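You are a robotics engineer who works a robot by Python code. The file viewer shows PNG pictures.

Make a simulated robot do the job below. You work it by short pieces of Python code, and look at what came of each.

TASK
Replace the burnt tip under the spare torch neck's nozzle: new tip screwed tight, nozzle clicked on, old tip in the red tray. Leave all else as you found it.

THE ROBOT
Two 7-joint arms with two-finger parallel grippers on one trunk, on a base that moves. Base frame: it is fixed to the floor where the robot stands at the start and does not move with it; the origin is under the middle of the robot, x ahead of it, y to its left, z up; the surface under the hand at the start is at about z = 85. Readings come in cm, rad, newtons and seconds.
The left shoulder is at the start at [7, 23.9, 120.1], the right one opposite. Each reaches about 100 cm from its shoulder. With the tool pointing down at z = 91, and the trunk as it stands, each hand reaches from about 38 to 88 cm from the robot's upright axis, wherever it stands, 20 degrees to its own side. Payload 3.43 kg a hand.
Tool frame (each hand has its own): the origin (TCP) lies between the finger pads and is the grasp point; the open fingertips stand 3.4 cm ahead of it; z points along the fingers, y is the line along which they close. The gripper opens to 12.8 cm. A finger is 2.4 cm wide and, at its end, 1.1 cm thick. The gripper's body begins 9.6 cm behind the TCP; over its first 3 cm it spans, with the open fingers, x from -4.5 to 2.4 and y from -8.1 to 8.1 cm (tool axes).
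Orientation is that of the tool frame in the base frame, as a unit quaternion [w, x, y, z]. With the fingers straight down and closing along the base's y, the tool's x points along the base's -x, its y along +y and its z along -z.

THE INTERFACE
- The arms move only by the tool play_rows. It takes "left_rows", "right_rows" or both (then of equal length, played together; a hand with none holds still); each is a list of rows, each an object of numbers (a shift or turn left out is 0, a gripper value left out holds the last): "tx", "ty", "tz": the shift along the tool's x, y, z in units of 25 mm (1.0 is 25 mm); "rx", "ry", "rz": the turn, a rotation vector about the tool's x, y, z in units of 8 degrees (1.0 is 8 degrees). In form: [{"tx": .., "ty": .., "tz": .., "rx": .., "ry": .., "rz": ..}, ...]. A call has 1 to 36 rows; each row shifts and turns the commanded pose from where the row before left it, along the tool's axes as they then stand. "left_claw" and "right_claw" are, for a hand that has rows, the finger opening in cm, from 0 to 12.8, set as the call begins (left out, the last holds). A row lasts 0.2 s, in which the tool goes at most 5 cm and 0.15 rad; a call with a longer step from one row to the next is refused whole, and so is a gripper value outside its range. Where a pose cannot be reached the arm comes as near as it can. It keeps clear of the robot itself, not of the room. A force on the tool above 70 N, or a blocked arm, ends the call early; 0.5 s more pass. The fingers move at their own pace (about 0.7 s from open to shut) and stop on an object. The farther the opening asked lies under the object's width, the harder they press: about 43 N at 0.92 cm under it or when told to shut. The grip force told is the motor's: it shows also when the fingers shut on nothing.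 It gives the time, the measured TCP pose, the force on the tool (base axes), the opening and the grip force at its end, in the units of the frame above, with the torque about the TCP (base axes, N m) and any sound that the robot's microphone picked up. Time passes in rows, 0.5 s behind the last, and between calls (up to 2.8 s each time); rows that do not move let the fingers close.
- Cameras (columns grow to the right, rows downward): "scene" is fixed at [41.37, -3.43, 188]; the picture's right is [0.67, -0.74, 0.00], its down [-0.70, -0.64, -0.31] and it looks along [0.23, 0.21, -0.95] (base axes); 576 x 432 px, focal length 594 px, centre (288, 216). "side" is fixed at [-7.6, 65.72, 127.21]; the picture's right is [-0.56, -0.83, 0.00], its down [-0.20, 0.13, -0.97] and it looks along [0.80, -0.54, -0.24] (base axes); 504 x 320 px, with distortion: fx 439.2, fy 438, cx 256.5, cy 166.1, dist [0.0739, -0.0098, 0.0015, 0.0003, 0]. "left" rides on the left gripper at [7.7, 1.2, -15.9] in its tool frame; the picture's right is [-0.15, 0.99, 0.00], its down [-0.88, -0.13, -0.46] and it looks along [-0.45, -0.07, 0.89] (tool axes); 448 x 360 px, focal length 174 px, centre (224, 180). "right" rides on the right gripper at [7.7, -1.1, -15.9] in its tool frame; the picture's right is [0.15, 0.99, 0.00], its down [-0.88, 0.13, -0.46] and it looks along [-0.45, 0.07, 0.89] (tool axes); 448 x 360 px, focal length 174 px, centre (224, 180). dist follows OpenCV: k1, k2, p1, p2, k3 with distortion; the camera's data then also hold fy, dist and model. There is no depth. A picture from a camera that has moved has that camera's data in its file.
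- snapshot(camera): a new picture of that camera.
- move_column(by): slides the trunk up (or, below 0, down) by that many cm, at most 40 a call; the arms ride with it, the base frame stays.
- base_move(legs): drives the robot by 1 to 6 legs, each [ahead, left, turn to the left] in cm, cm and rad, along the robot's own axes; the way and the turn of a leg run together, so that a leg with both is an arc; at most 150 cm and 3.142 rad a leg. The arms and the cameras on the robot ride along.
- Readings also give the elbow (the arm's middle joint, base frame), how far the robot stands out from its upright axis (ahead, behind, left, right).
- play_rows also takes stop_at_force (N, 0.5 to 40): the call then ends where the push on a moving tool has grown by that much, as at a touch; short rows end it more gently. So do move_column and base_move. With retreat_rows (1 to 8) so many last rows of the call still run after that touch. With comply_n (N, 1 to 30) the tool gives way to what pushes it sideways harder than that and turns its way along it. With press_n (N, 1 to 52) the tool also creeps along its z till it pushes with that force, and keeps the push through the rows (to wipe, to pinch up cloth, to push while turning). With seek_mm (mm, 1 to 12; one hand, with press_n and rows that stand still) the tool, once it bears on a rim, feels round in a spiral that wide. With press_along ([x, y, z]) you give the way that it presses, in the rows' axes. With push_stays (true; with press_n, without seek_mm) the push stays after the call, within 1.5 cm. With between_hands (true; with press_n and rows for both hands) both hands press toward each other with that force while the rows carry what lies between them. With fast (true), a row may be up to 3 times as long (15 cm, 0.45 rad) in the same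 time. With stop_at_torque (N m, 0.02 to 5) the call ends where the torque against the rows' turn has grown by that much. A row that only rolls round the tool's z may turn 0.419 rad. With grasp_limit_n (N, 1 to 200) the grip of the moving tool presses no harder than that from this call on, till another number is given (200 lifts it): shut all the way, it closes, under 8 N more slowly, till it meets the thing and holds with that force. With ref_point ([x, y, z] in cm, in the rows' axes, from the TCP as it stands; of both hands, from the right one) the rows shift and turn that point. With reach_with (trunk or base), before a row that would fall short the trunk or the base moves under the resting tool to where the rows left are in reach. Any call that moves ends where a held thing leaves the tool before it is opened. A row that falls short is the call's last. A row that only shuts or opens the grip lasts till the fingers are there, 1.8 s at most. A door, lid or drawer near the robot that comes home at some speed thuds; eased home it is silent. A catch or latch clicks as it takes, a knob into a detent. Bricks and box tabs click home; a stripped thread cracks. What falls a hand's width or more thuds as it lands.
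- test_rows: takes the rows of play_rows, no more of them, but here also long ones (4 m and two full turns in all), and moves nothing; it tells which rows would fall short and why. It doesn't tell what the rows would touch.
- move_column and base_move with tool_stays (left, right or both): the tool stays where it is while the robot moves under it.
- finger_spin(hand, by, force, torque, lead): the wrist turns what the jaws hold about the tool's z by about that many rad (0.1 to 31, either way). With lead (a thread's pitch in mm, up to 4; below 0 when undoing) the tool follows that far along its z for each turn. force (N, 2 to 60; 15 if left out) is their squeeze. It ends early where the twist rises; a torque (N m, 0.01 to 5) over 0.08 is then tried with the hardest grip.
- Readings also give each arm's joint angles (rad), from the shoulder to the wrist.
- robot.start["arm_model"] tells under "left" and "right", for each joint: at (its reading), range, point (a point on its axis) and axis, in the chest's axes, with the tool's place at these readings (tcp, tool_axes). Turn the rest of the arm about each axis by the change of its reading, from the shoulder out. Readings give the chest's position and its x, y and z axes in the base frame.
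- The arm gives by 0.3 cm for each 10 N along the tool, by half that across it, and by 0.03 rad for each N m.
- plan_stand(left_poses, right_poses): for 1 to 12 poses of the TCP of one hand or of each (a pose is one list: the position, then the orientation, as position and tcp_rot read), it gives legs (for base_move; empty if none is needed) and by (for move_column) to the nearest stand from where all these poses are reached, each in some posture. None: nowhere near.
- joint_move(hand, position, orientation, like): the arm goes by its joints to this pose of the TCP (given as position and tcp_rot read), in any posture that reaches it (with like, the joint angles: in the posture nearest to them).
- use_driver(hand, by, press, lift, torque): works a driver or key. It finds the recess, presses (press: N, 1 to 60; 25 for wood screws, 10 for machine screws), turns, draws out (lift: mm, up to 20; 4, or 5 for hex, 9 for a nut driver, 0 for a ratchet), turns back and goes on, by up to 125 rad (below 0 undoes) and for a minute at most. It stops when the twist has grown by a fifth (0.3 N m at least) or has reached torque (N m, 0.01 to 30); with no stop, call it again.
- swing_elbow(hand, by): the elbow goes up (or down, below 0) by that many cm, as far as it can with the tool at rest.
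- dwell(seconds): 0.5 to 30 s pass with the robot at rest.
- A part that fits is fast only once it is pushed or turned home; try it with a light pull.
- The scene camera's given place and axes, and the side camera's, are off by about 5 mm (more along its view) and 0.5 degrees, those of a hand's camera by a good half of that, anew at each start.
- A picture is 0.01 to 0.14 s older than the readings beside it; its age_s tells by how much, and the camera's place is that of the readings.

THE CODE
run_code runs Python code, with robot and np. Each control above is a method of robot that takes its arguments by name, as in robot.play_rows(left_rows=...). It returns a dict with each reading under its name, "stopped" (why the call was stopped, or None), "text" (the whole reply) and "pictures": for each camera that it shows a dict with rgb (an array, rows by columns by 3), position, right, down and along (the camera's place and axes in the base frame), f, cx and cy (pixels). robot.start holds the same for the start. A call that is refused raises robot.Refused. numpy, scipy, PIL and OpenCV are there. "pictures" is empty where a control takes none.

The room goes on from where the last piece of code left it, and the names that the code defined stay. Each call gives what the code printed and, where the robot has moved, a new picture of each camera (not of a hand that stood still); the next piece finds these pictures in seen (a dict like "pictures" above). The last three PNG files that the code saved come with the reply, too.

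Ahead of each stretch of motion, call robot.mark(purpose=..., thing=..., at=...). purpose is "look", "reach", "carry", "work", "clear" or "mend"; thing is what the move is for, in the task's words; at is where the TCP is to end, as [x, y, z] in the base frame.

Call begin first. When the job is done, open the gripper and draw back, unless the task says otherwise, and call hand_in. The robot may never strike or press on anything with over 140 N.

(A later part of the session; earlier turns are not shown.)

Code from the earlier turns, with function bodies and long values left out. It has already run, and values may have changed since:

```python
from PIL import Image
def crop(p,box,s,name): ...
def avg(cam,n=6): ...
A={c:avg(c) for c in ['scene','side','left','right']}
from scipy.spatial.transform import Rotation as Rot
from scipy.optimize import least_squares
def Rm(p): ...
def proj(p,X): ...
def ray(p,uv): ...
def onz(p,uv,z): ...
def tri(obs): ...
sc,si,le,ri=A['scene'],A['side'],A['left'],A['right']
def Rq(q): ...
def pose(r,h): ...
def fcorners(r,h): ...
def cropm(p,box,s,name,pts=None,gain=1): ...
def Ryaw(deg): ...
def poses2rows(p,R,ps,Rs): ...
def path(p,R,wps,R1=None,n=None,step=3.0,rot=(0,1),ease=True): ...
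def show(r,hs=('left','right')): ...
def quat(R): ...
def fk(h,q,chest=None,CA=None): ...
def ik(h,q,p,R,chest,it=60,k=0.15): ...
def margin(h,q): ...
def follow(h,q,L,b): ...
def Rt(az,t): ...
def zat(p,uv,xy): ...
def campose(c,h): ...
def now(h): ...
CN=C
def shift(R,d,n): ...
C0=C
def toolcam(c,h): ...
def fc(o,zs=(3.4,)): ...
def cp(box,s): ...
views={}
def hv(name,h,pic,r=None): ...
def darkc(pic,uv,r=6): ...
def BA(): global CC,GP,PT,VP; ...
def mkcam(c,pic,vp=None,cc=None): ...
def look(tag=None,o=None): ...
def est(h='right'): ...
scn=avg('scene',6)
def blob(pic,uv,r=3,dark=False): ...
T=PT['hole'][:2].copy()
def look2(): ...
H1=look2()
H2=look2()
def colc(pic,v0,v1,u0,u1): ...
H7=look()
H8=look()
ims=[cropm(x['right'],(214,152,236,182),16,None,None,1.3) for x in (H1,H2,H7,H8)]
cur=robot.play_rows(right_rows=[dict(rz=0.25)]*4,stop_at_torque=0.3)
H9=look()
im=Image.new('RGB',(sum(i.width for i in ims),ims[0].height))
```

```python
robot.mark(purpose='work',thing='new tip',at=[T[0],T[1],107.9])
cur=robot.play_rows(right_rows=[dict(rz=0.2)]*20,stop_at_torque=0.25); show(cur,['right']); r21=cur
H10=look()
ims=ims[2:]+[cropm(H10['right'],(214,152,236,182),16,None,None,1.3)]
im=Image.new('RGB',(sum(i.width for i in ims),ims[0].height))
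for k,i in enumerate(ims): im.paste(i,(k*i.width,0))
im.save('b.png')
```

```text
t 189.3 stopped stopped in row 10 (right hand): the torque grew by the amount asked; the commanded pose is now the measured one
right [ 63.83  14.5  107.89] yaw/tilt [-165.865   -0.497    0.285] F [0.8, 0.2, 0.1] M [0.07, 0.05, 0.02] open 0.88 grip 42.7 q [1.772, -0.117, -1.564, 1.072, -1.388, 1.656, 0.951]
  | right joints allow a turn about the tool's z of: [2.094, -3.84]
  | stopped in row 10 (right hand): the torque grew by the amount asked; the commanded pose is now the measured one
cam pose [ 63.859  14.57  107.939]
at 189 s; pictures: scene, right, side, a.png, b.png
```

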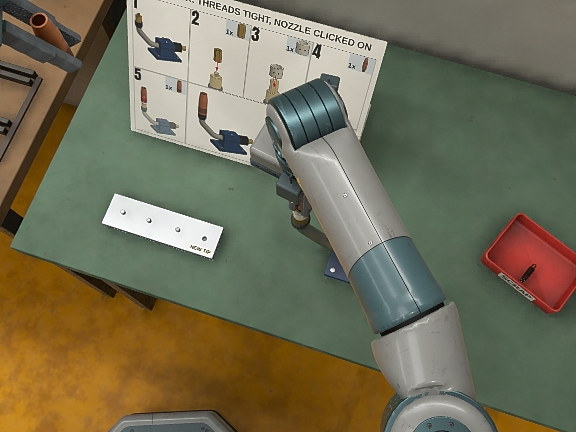

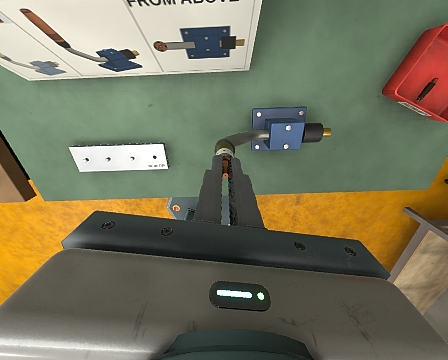

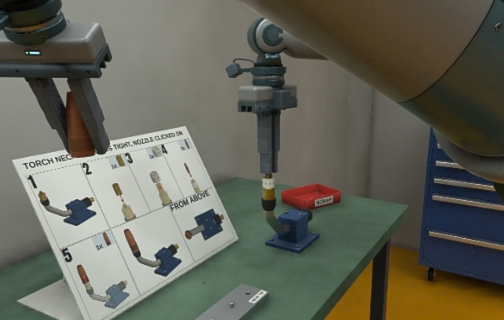

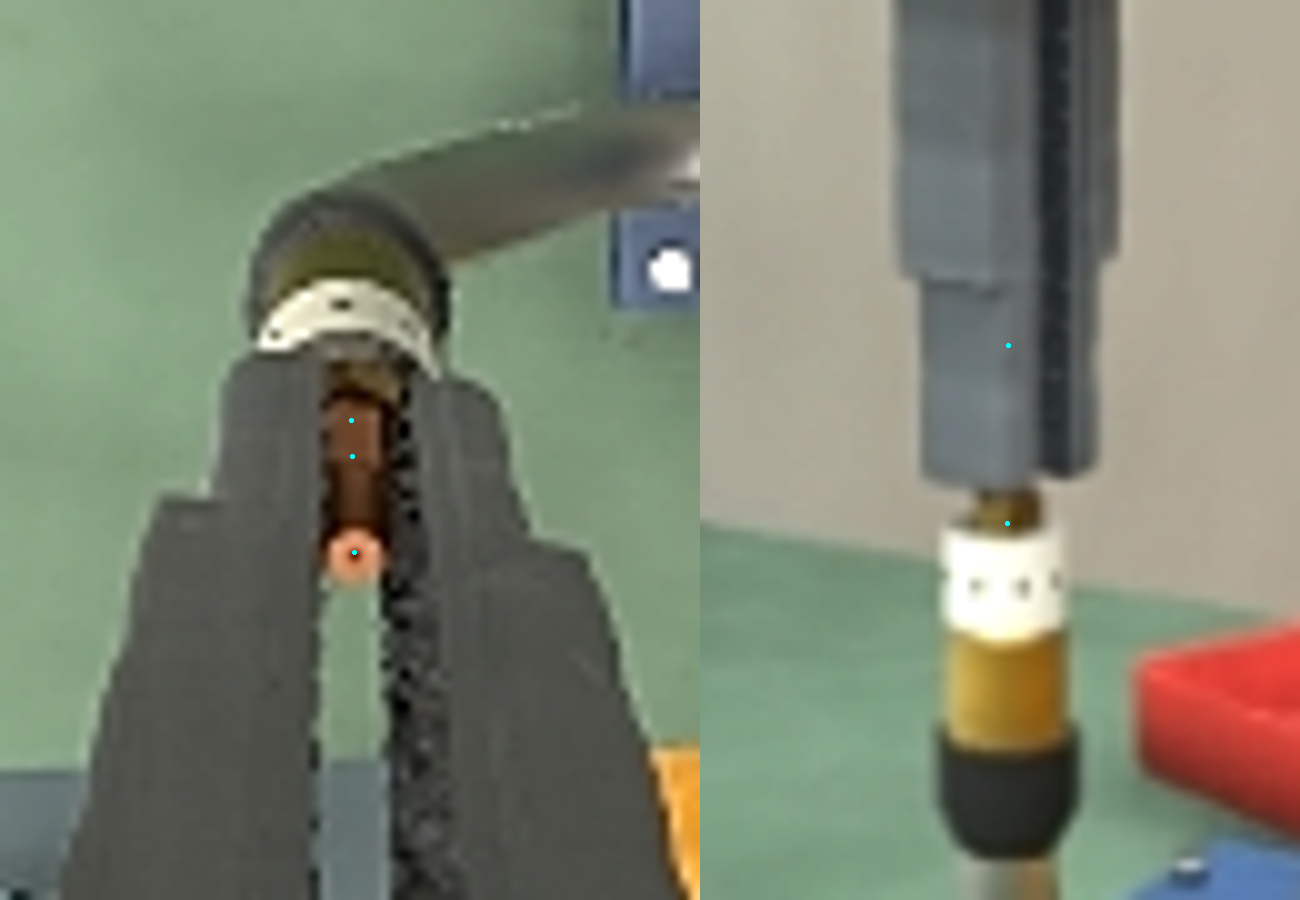

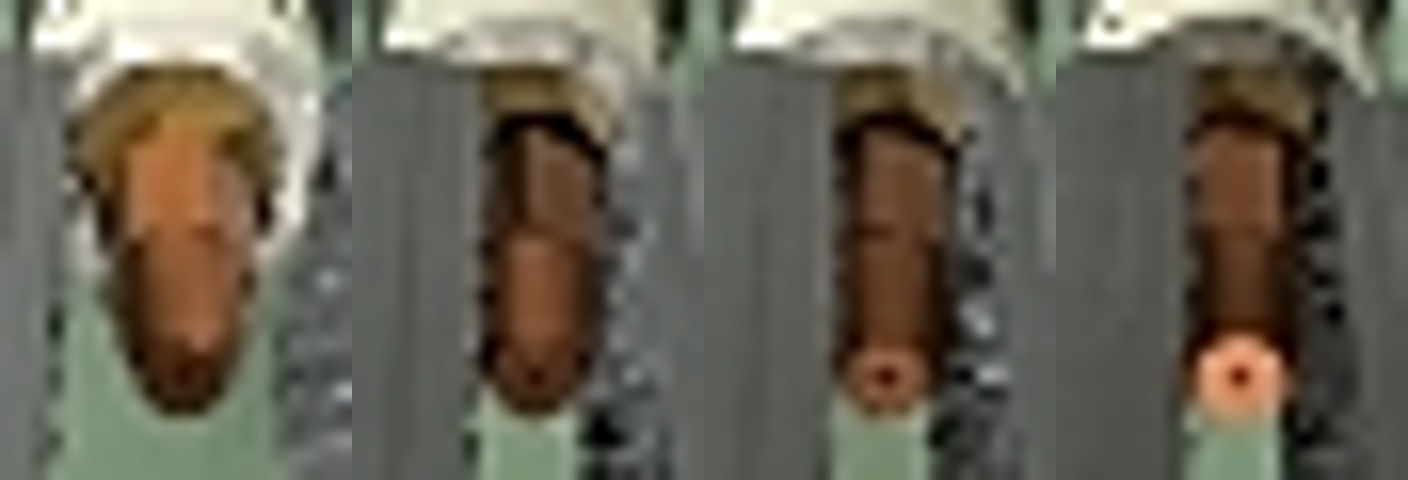

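```python
pr,Rr=est('right'); pl,Rl=est('left')
NP,NR=VP['lN']; print(NP, views['lN'][2][0], VP['l0'][0])
RP=np.array([60,-10,119.])
rr=path(pr,Rr,[pr+[0,0,4.5],(63.2,9,116.5),RP],Rr,n=13)+[{}]*6
rl=[{}]*3+path(pl,Rl,[(62.6,21,115.5),NP+[0,0,10.6]],NR,n=16)
t=robot.test_rows(left_rows=rl+shift(NR,[0,0,-11.5],8),right_rows=rr+[{}]*8)['text'];print(t)
if 'every row' in t:
    robot.mark(purpose='clear',thing='new tip',at=RP.tolist())
    cur=robot.play_rows(right_rows=[{}],right_claw=3.0); show(cur,['right'])
    robot.mark(purpose='carry',thing='nozzle',at=NP.tolist())
    cur=robot.play_rows(left_rows=rl,right_rows=rr); show(cur); r22=cur
    K={c:avg(c,6) for c in ['scene','side','left','right']}
    def pair(L,box,s,name,g=1.3):
        ims=[cropm(x,box,s,None,None,g) for x in L]; im=Image.new('RGB',(sum(i.width for i in ims),ims[0].height))
        for k,i in enumerate(ims): im.paste(i,(k*i.width,0))
        im.save(name)
    pair([C0['side'],K['side']],(245,125,295,215),11,'a.png',1.5)
    pair([C0['left'],K['left']],(185,70,260,190),8,'b.png')
    pair([C0['scene'],K['scene']],(275,150,335,240),10,'c.png')
    print(est('left')[0])
```

```text
[ 64.133  14.291 102.443] [ 64.168  14.322 102.445] [ 64.018  14.536 113.28 ]
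every row is in reach
t 190.3 stopped None
right [ 63.83  14.49 107.87] yaw/tilt [-165.865   -0.511    0.399] F [0.0, 0.1, -0.1] M [0.01, 0.0, 0.0] open 2.96 grip 0.0 q [1.772, -0.119, -1.564, 1.07, -1.388, 1.658, 0.949]
  | right joints allow a turn about the tool's z of: [2.094, -3.84]
t 195.3 stopped None
left [ 64.24  14.28 112.99] yaw/tilt [-36.095 -18.819 -23.815] F [-0.3, -0.2, -2.1] M [-0.02, 0.01, -0.01] open 3.07 grip 43.2 q [-0.831, 2.498, 0.911, 1.925, 1.855, -0.763, 0.426]
right [ 60.33 -10.03 118.77] yaw/tilt [-165.865   -0.511    0.399] F [-0.5, 0.7, -0.2] M [-0.07, -0.01, -0.01] open 2.96 grip 0.0 q [1.953, 0.435, -1.536, 1.566, -1.22, 1.772, 0.925]
  | left joints allow a turn about the tool's z of: [3.491, -2.618]
  | right joints allow a turn about the tool's z of: [2.618, -3.84]
[ 64.275  14.259 113.007]
at 195 s; pictures: scene, right, left, side, a.png, b.png, c.png
```

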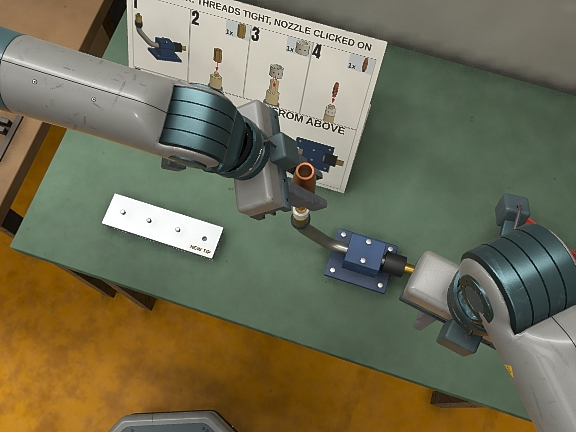

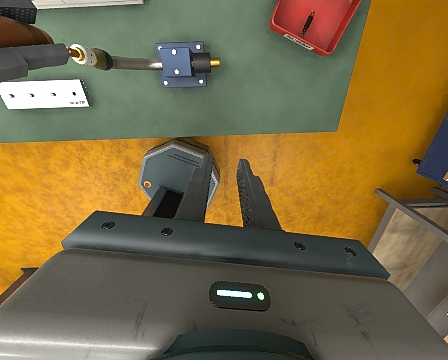

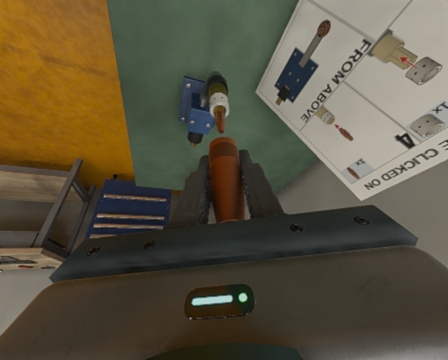

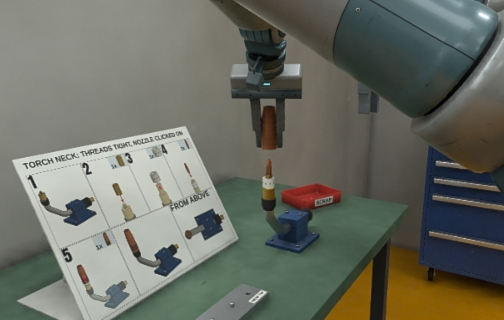

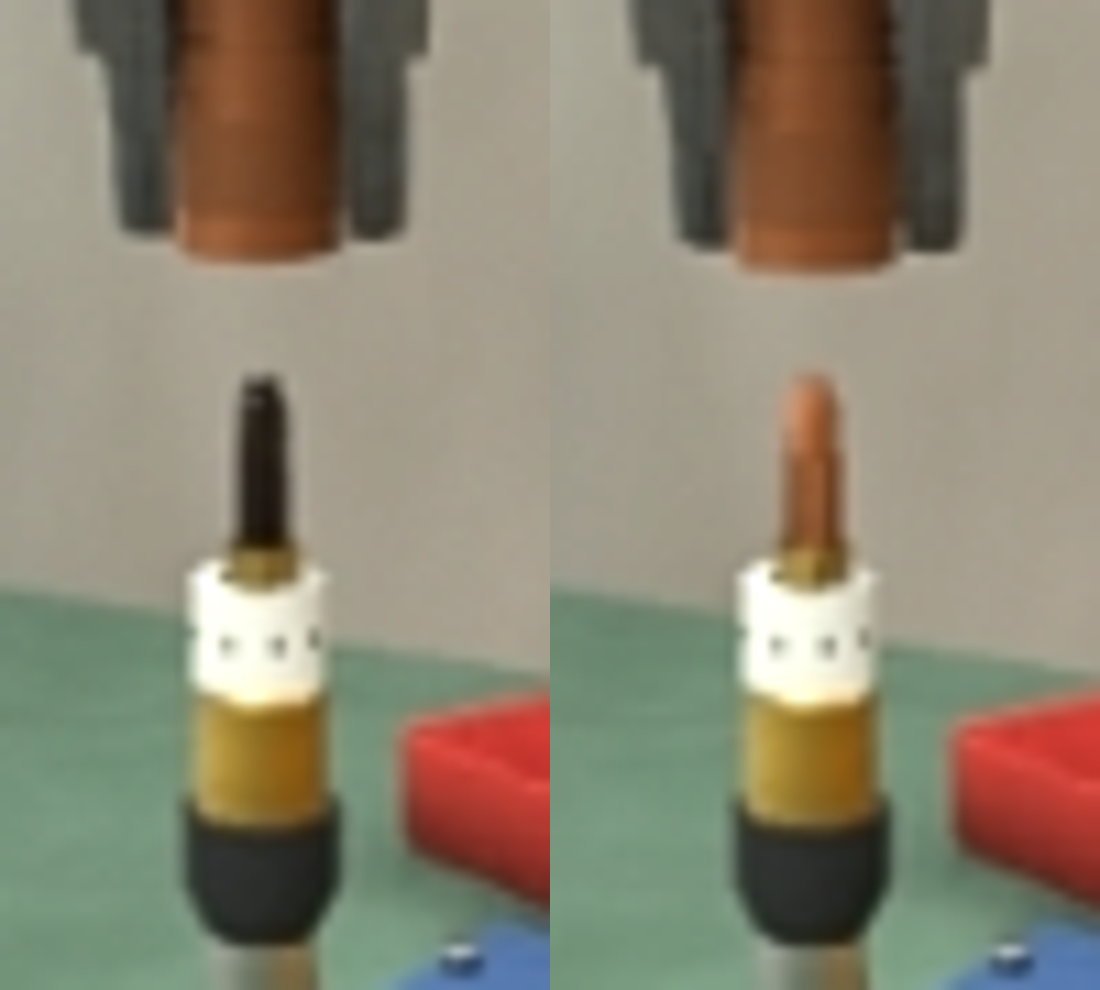

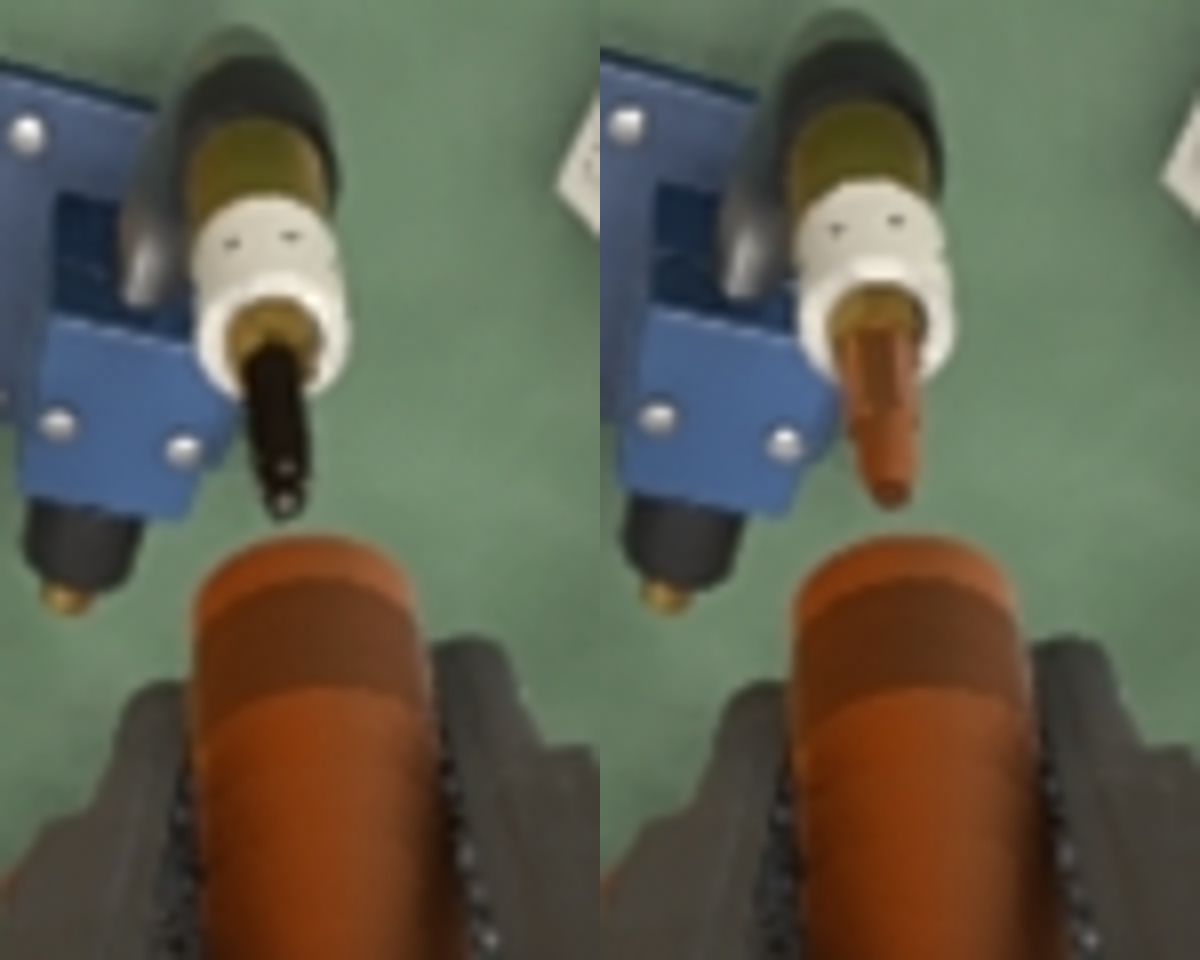

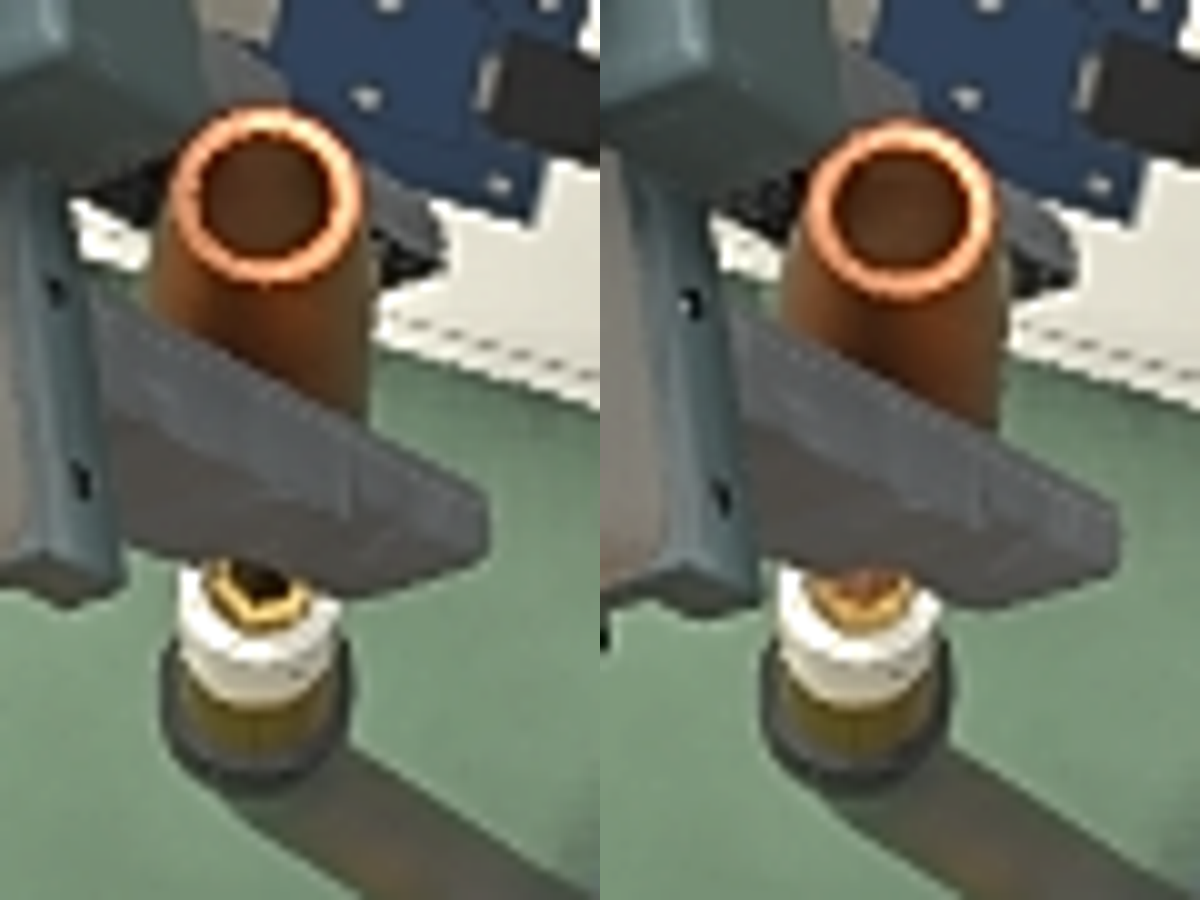

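```python
def ringc(pic,uv,r=13):
    g=pic['rgb'].astype(float); u,v=int(uv[0]),int(uv[1]); w=g[v-r:v+r+1,u-r:u+r+1]
    m=np.clip(w[...,0]-170,0,None)*((w[...,0]-w[...,2])>60); yy,xx=np.mgrid[-r:r+1,-r:r+1]; k=m>0
    s=least_squares(lambda c:np.sqrt(m[k])*(np.hypot(xx[k]-c[0],yy[k]-c[1])-c[2]),[0,0,7.]).x; return (u+.5+s[0],v+.5+s[1])
scm=mkcam('scene',sc); sim=mkcam('side',si)
u0=ringc(A['scene'],(302,199.4)); M0=onz(scm,u0,107.585); c0=colc(A['side'],160,164,260,278)
def nozoff(K):
    pl,Rl=est('left'); dz=pl[2]-NP[2]; uv=ringc(K['scene'],proj(scm,M0+pl-NP)); M=onz(scm,uv,107.585+dz)
    print('dz',dz,'mouth offset (scene)',(M-M0)[:2],'by readings',(pl-NP)[:2],'rot',np.degrees(Rot.from_matrix(Rl@NR.T).as_rotvec()))
    return (M-M0)[:2],pl,Rl
off,pl,Rl=nozoff(K)
pair([C0['scene'],scn,K['scene']],(289,196,314,221),20,'a.png',1.0)
pair([C0['left'],K['left']],(205,95,235,140),18,'b.png',1.3)
```

```text
dz 10.563484166717814 mouth offset (scene) [ 0.134 -0.102] by readings [ 0.142 -0.032] rot [-0.014 -0.119 -0.038]
at 195 s; pictures: a.png, b.png
```

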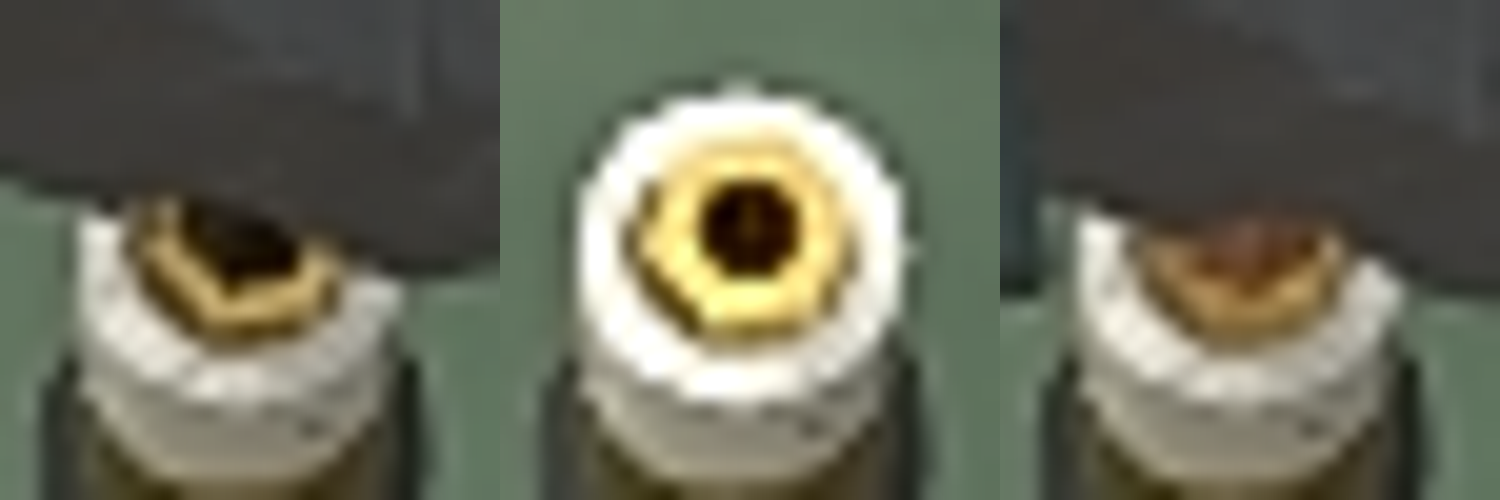

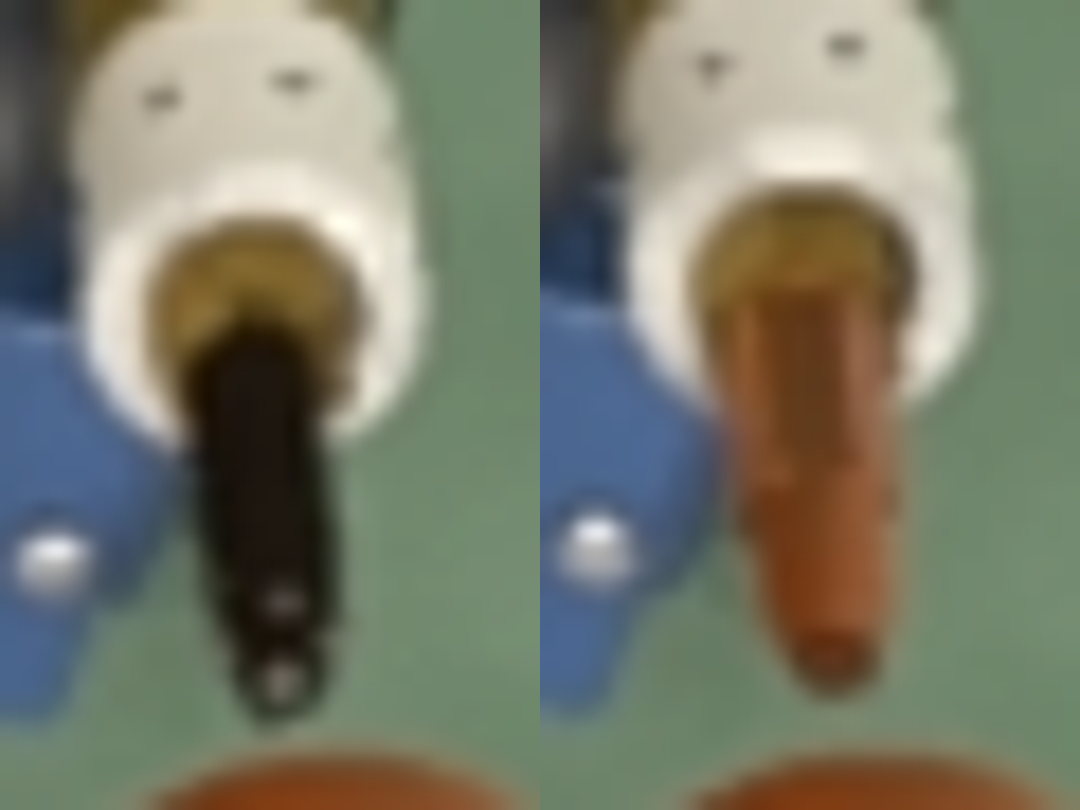

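```python
robot.mark(purpose='carry',thing='nozzle',at=NP.tolist())
g=np.array([pl[0]-0.135,pl[1]+0.075,107.9])
cur=robot.play_rows(left_rows=path(pl,Rl,[g+[0,0,3],g],NR,n=7)); show(cur,['left']); r23=cur
K1={c:avg(c,5) for c in ['scene','side','left']}
off,pl,Rl=nozoff(K1)
pair([K1['side']],(245,135,295,215),11,'a.png',1.5)
if np.linalg.norm((off+(pl-NP)[:2])/2)<0.25:
    o=(off+(pl-NP)[:2])/2
    rows=shift(Rl,[-o[0],-o[1],-0.2],1)+shift(Rl,[0,0,-0.8],3)+shift(Rl,[0,0,-3.5],8)+shift(Rl,[0,0,-1.2],5)
    cur=robot.play_rows(left_rows=rows,stop_at_force=8); show(cur,['left']); r24=cur
    K2={c:avg(c,5) for c in ['scene','side','left']}
    off,pl,Rl=nozoff(K2)
    pair([CN['side'],K2['side']],(245,135,295,215),11,'b.png',1.5)
```

```text
t 197.0 stopped None
left [ 64.09  14.25 107.92] yaw/tilt [-36.095 -18.819 -23.815] F [0.1, 0.1, -1.2] M [0.01, -0.02, 0.01] open 3.07 grip 43.2 q [-0.881, 2.51, 0.845, 1.969, 1.726, -0.663, 0.517]
  | left joints allow a turn about the tool's z of: [3.491, -2.443]
dz 5.447914709093112 mouth offset (scene) [ 0.018 -0.003] by readings [-0.026 -0.069] rot [-0.023 -0.134  0.013]
t 200.8 stopped stopped in row 17 (left hand): the force on the tool changed by as much as was asked; the commanded pose now lies on the row's line, as far along as the tool got
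left [ 64.11  14.12 103.07] yaw/tilt [-35.933 -18.884 -23.791] F [3.2, -2.6, -2.6] M [-0.04, -0.07, 0.02] open 3.07 grip 42.5 q [-0.937, 2.527, 0.785, 1.991, 1.587, -0.579, 0.621]
  | left joints allow a turn about the tool's z of: [3.491, -2.443]
  | stopped in row 17 (left hand): the force on the tool changed by as much as was asked; the commanded pose now lies on the row's line, as far along as the tool got
dz 0.7040794933751613 mouth offset (scene) [0.184 0.013] by readings [ 0.009 -0.099] rot [-0.188 -0.109  0.03 ]
at 201 s; pictures: scene, left, side, a.png, b.png
```

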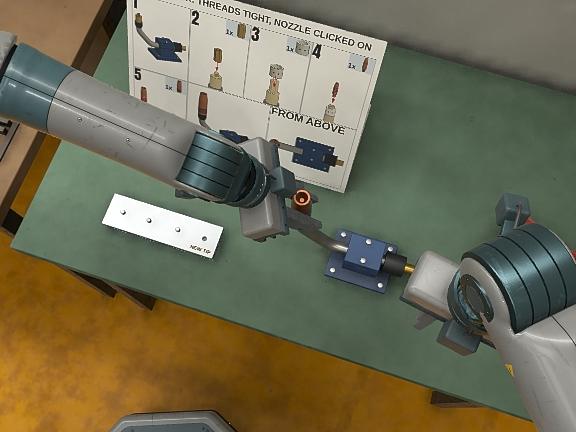

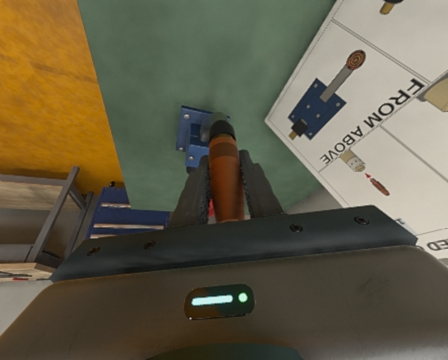

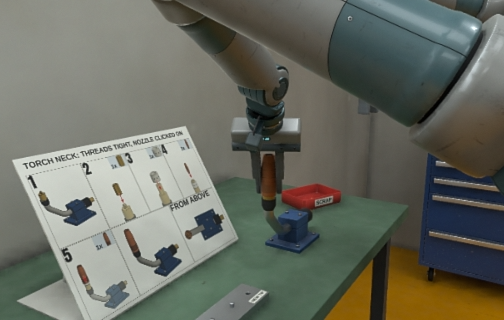

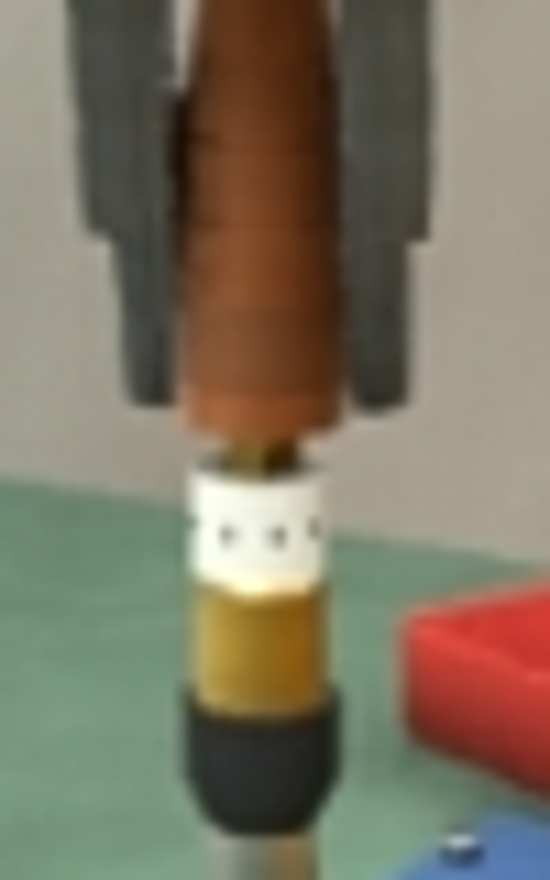

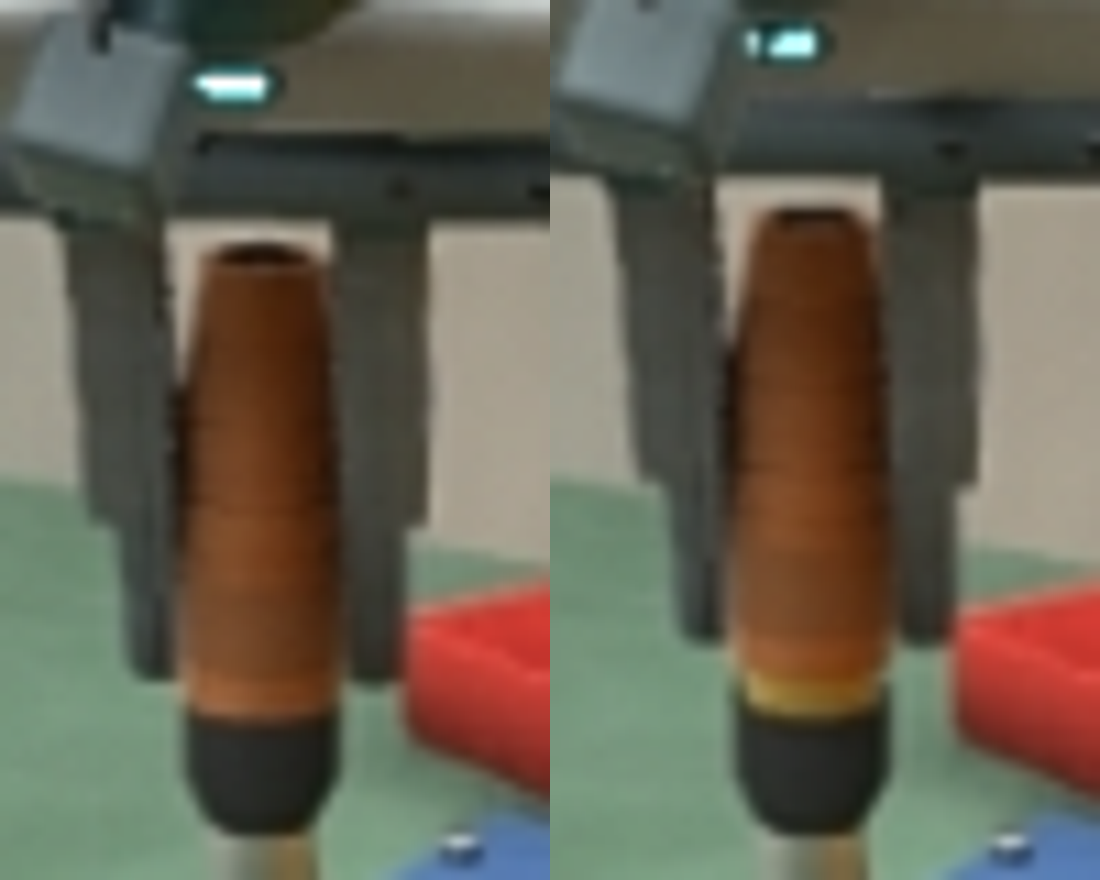

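```python
robot.mark(purpose='work',thing='nozzle',at=NP.tolist())
cur=robot.play_rows(left_rows=shift(Rl,[0.2,-0.16,-1.7],9),stop_at_force=40); show(cur,['left']); r25=cur
K3={c:avg(c,5) for c in ['scene','side','left']}
off,pl,Rl=nozoff(K3)
pair([CN['side'],K3['side']],(245,135,295,215),11,'a.png',1.5)
pair([CN['left'],K3['left']],(185,105,260,225),8,'b.png')
```

```text
t 202.9 stopped None
left [ 64.15  14.34 102.39] yaw/tilt [-35.96  -18.595 -24.   ] F [1.6, 3.7, 19.7] M [0.16, 0.15, 0.01] open 3.07 grip 43.1 q [-0.953, 2.538, 0.777, 1.986, 1.56, -0.569, 0.642]
  | left joints allow a turn about the tool's z of: [3.665, -2.269]
  | heard: snap
dz -0.038773689060434435 mouth offset (scene) [ 0.216 -0.052] by readings [0.01  0.048] rot [ 0.106 -0.248  0.133]
at 203 s; pictures: scene, left, side, a.png, b.png
```

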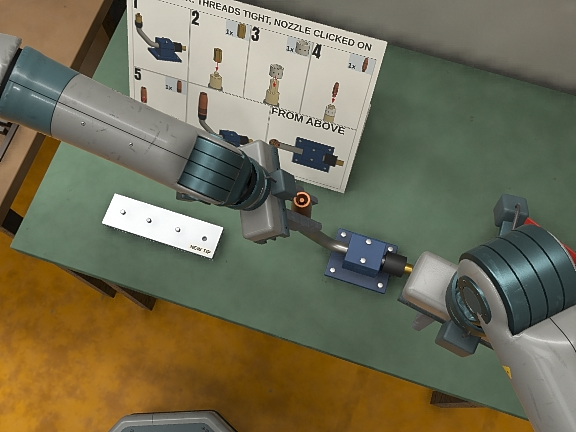

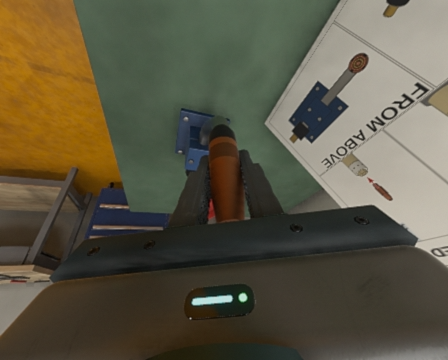

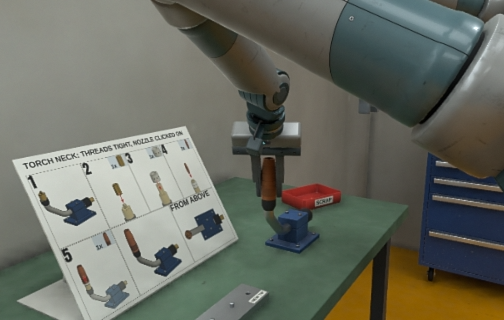

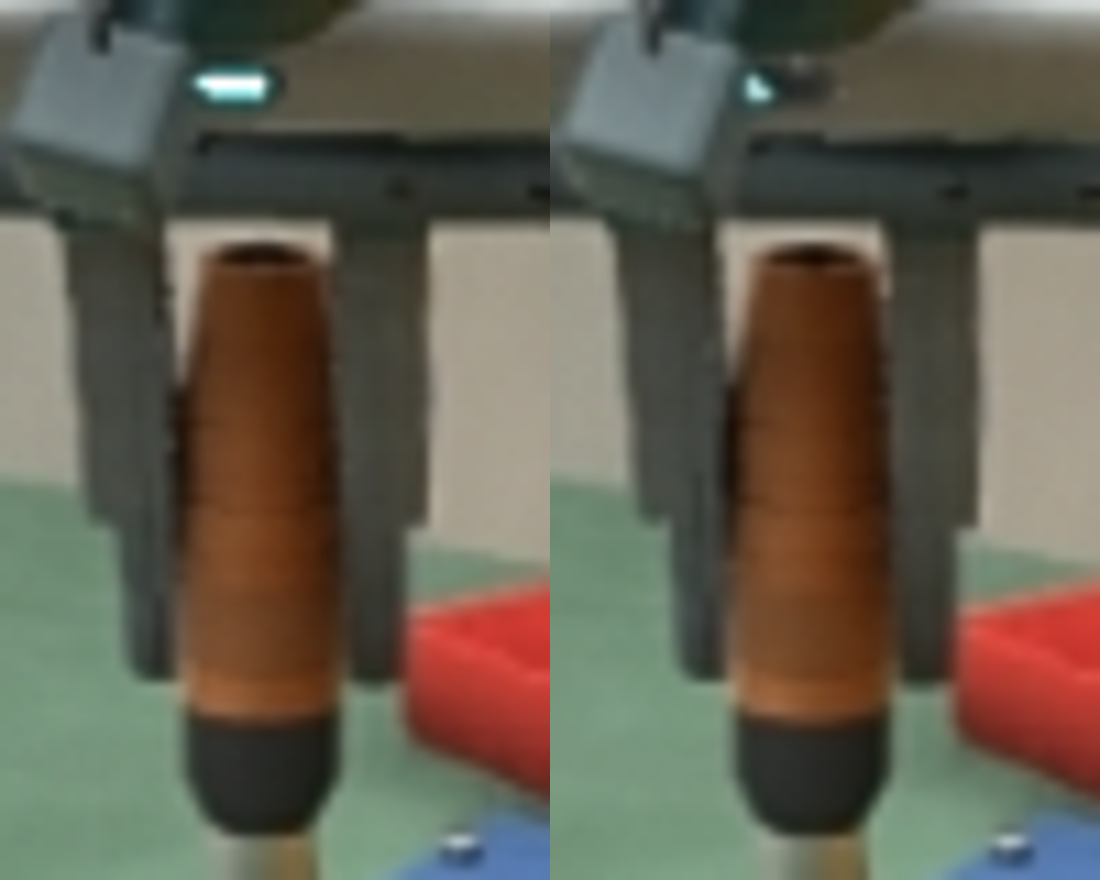

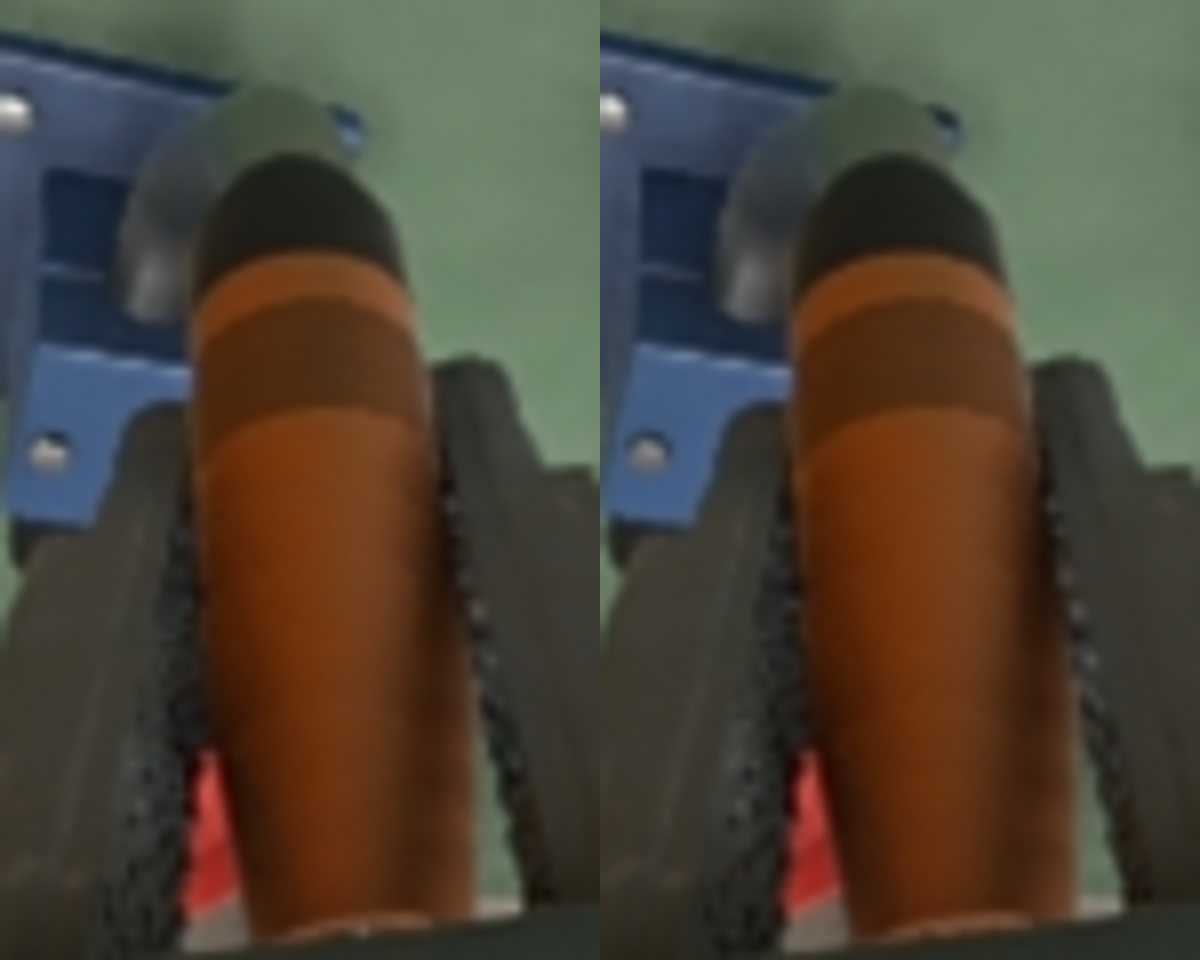

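```python
robot.mark(purpose='work',thing='nozzle',at=NP.tolist())
cur=robot.dwell(seconds=0.5); show(cur,['left']); f0=cur['left_wrist_force'][2]
d=(f0+6)*0.027
cur=robot.play_rows(left_rows=shift(Rl,[-0.12*d,0.2*d,d],4)+[{},{}]); show(cur,['left']); r26=cur
K4={c:avg(c,4) for c in ['side','left']}
pair([CN['side'],K4['side']],(245,135,295,215),11,'a.png',1.5)
```

```text
t 203.4 stopped None
left [ 64.15  14.34 102.39] yaw/tilt [-35.96  -18.595 -24.   ] F [1.6, 4.7, 20.5] M [0.13, 0.18, -0.02] open 3.07 grip 43.3 q [-0.953, 2.538, 0.777, 1.986, 1.56, -0.569, 0.642]
t 204.7 stopped None
left [ 64.15  14.34 102.39] yaw/tilt [-35.942 -18.702 -23.968] F [-1.6, -2.6, 4.1] M [0.02, -0.05, 0.08] open 3.07 grip 42.9 q [-0.949, 2.534, 0.775, 1.99, 1.564, -0.569, 0.641]
  | left joints allow a turn about the tool's z of: [3.491, -2.269]
at 205 s; pictures: scene, side, a.png
```

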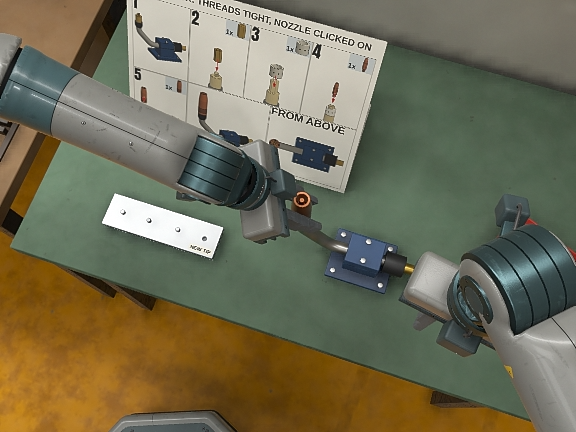

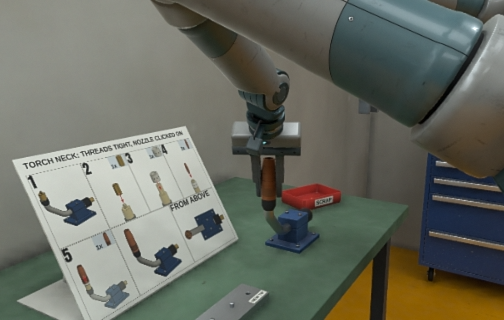

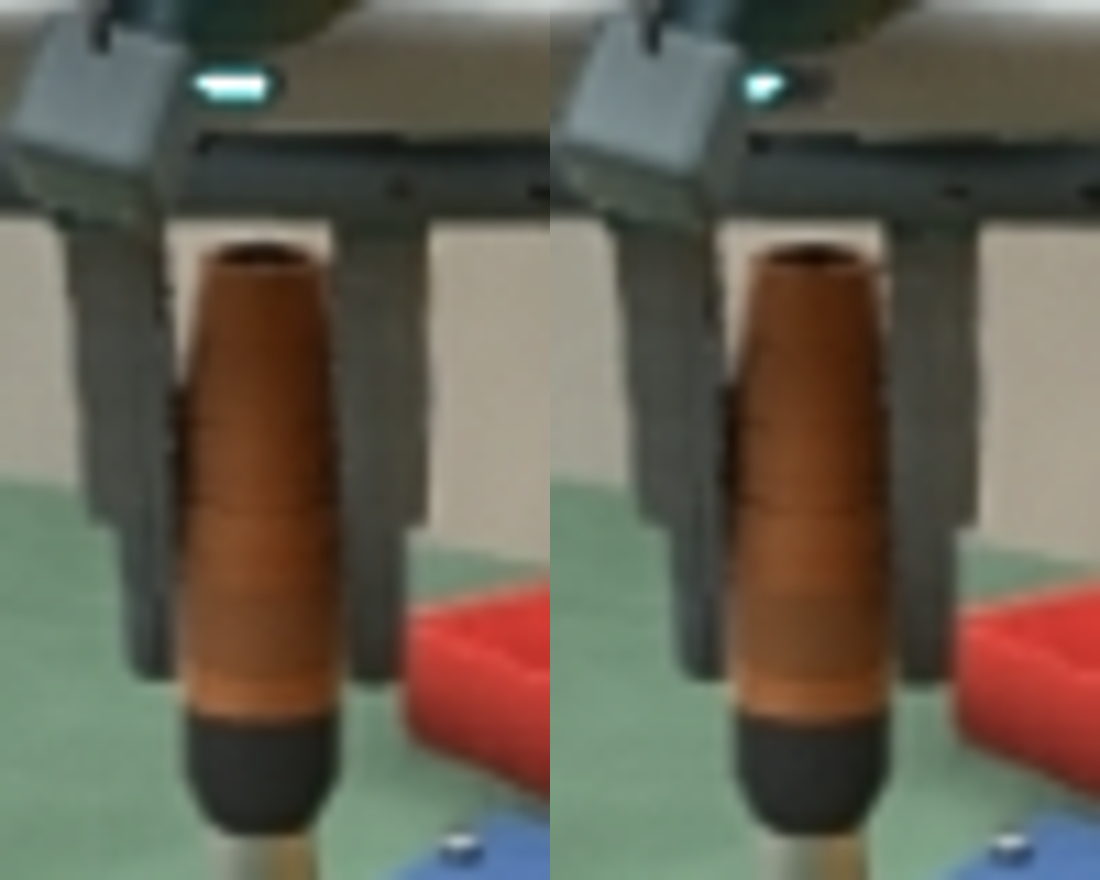

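```python
robot.mark(purpose='work',thing='nozzle',at=NP.tolist())
cur=robot.play_rows(left_rows=shift(Rl,[-0.07,0.0,0.42],3)+[{},{}]); show(cur,['left']); r27=cur
if cur['left_wrist_force'][2]<-3.5 and cur['left_position'][2]<102.62 and 'heard' not in cur['text']:
    pl,Rl=est('left'); END=np.array([54,28,119.])
    rows=path(pl,Rl,[pl-9*Rl[:,2],END],Rl,step=3.0)
    print(robot.test_rows(left_rows=rows)['text'])
    robot.mark(purpose='clear',thing='nozzle',at=END.tolist())
    cur=robot.play_rows(left_rows=[{},{},{}]+rows,left_claw=6.5); show(cur)
K5={c:avg(c,6) for c in ['side','scene','left']}
pair([A['side'],K5['side']],(245,145,345,260),7,'a.png',1.4)
pair([A['scene'],K5['scene']],(280,180,330,240),12,'b.png',1.1)
```

```text
t 205.8 stopped None
left [ 64.16  14.34 102.39] yaw/tilt [-35.951 -18.778 -23.823] F [-0.7, -2.3, -5.2] M [0.0, -0.07, 0.02] open 3.07 grip 43.0 q [-0.946, 2.536, 0.775, 1.993, 1.562, -0.567, 0.644]
  | left joints allow a turn about the tool's z of: [3.491, -2.269]
every row is in reach
t 210.7 stopped None
left [ 53.91  27.93 119.27] yaw/tilt [-35.996 -18.662 -23.469] F [-0.8, 0.0, -0.1] M [-0.01, 0.0, 0.02] open 6.45 grip 0.0 q [-0.513, 2.105, 0.827, 2.115, 1.984, -1.016, 0.208]
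right [ 60.46  -9.91 118.78] yaw/tilt [-165.865   -0.511    0.399] F [0.3, -0.2, -0.4] M [0.01, 0.01, -0.02] open 2.96 grip 0.0 q [1.951, 0.433, -1.536, 1.562, -1.222, 1.772, 0.923]
  | left joints allow a turn about the tool's z of: [3.316, -3.316]
at 211 s; pictures: scene, left, side, a.png, b.png
```

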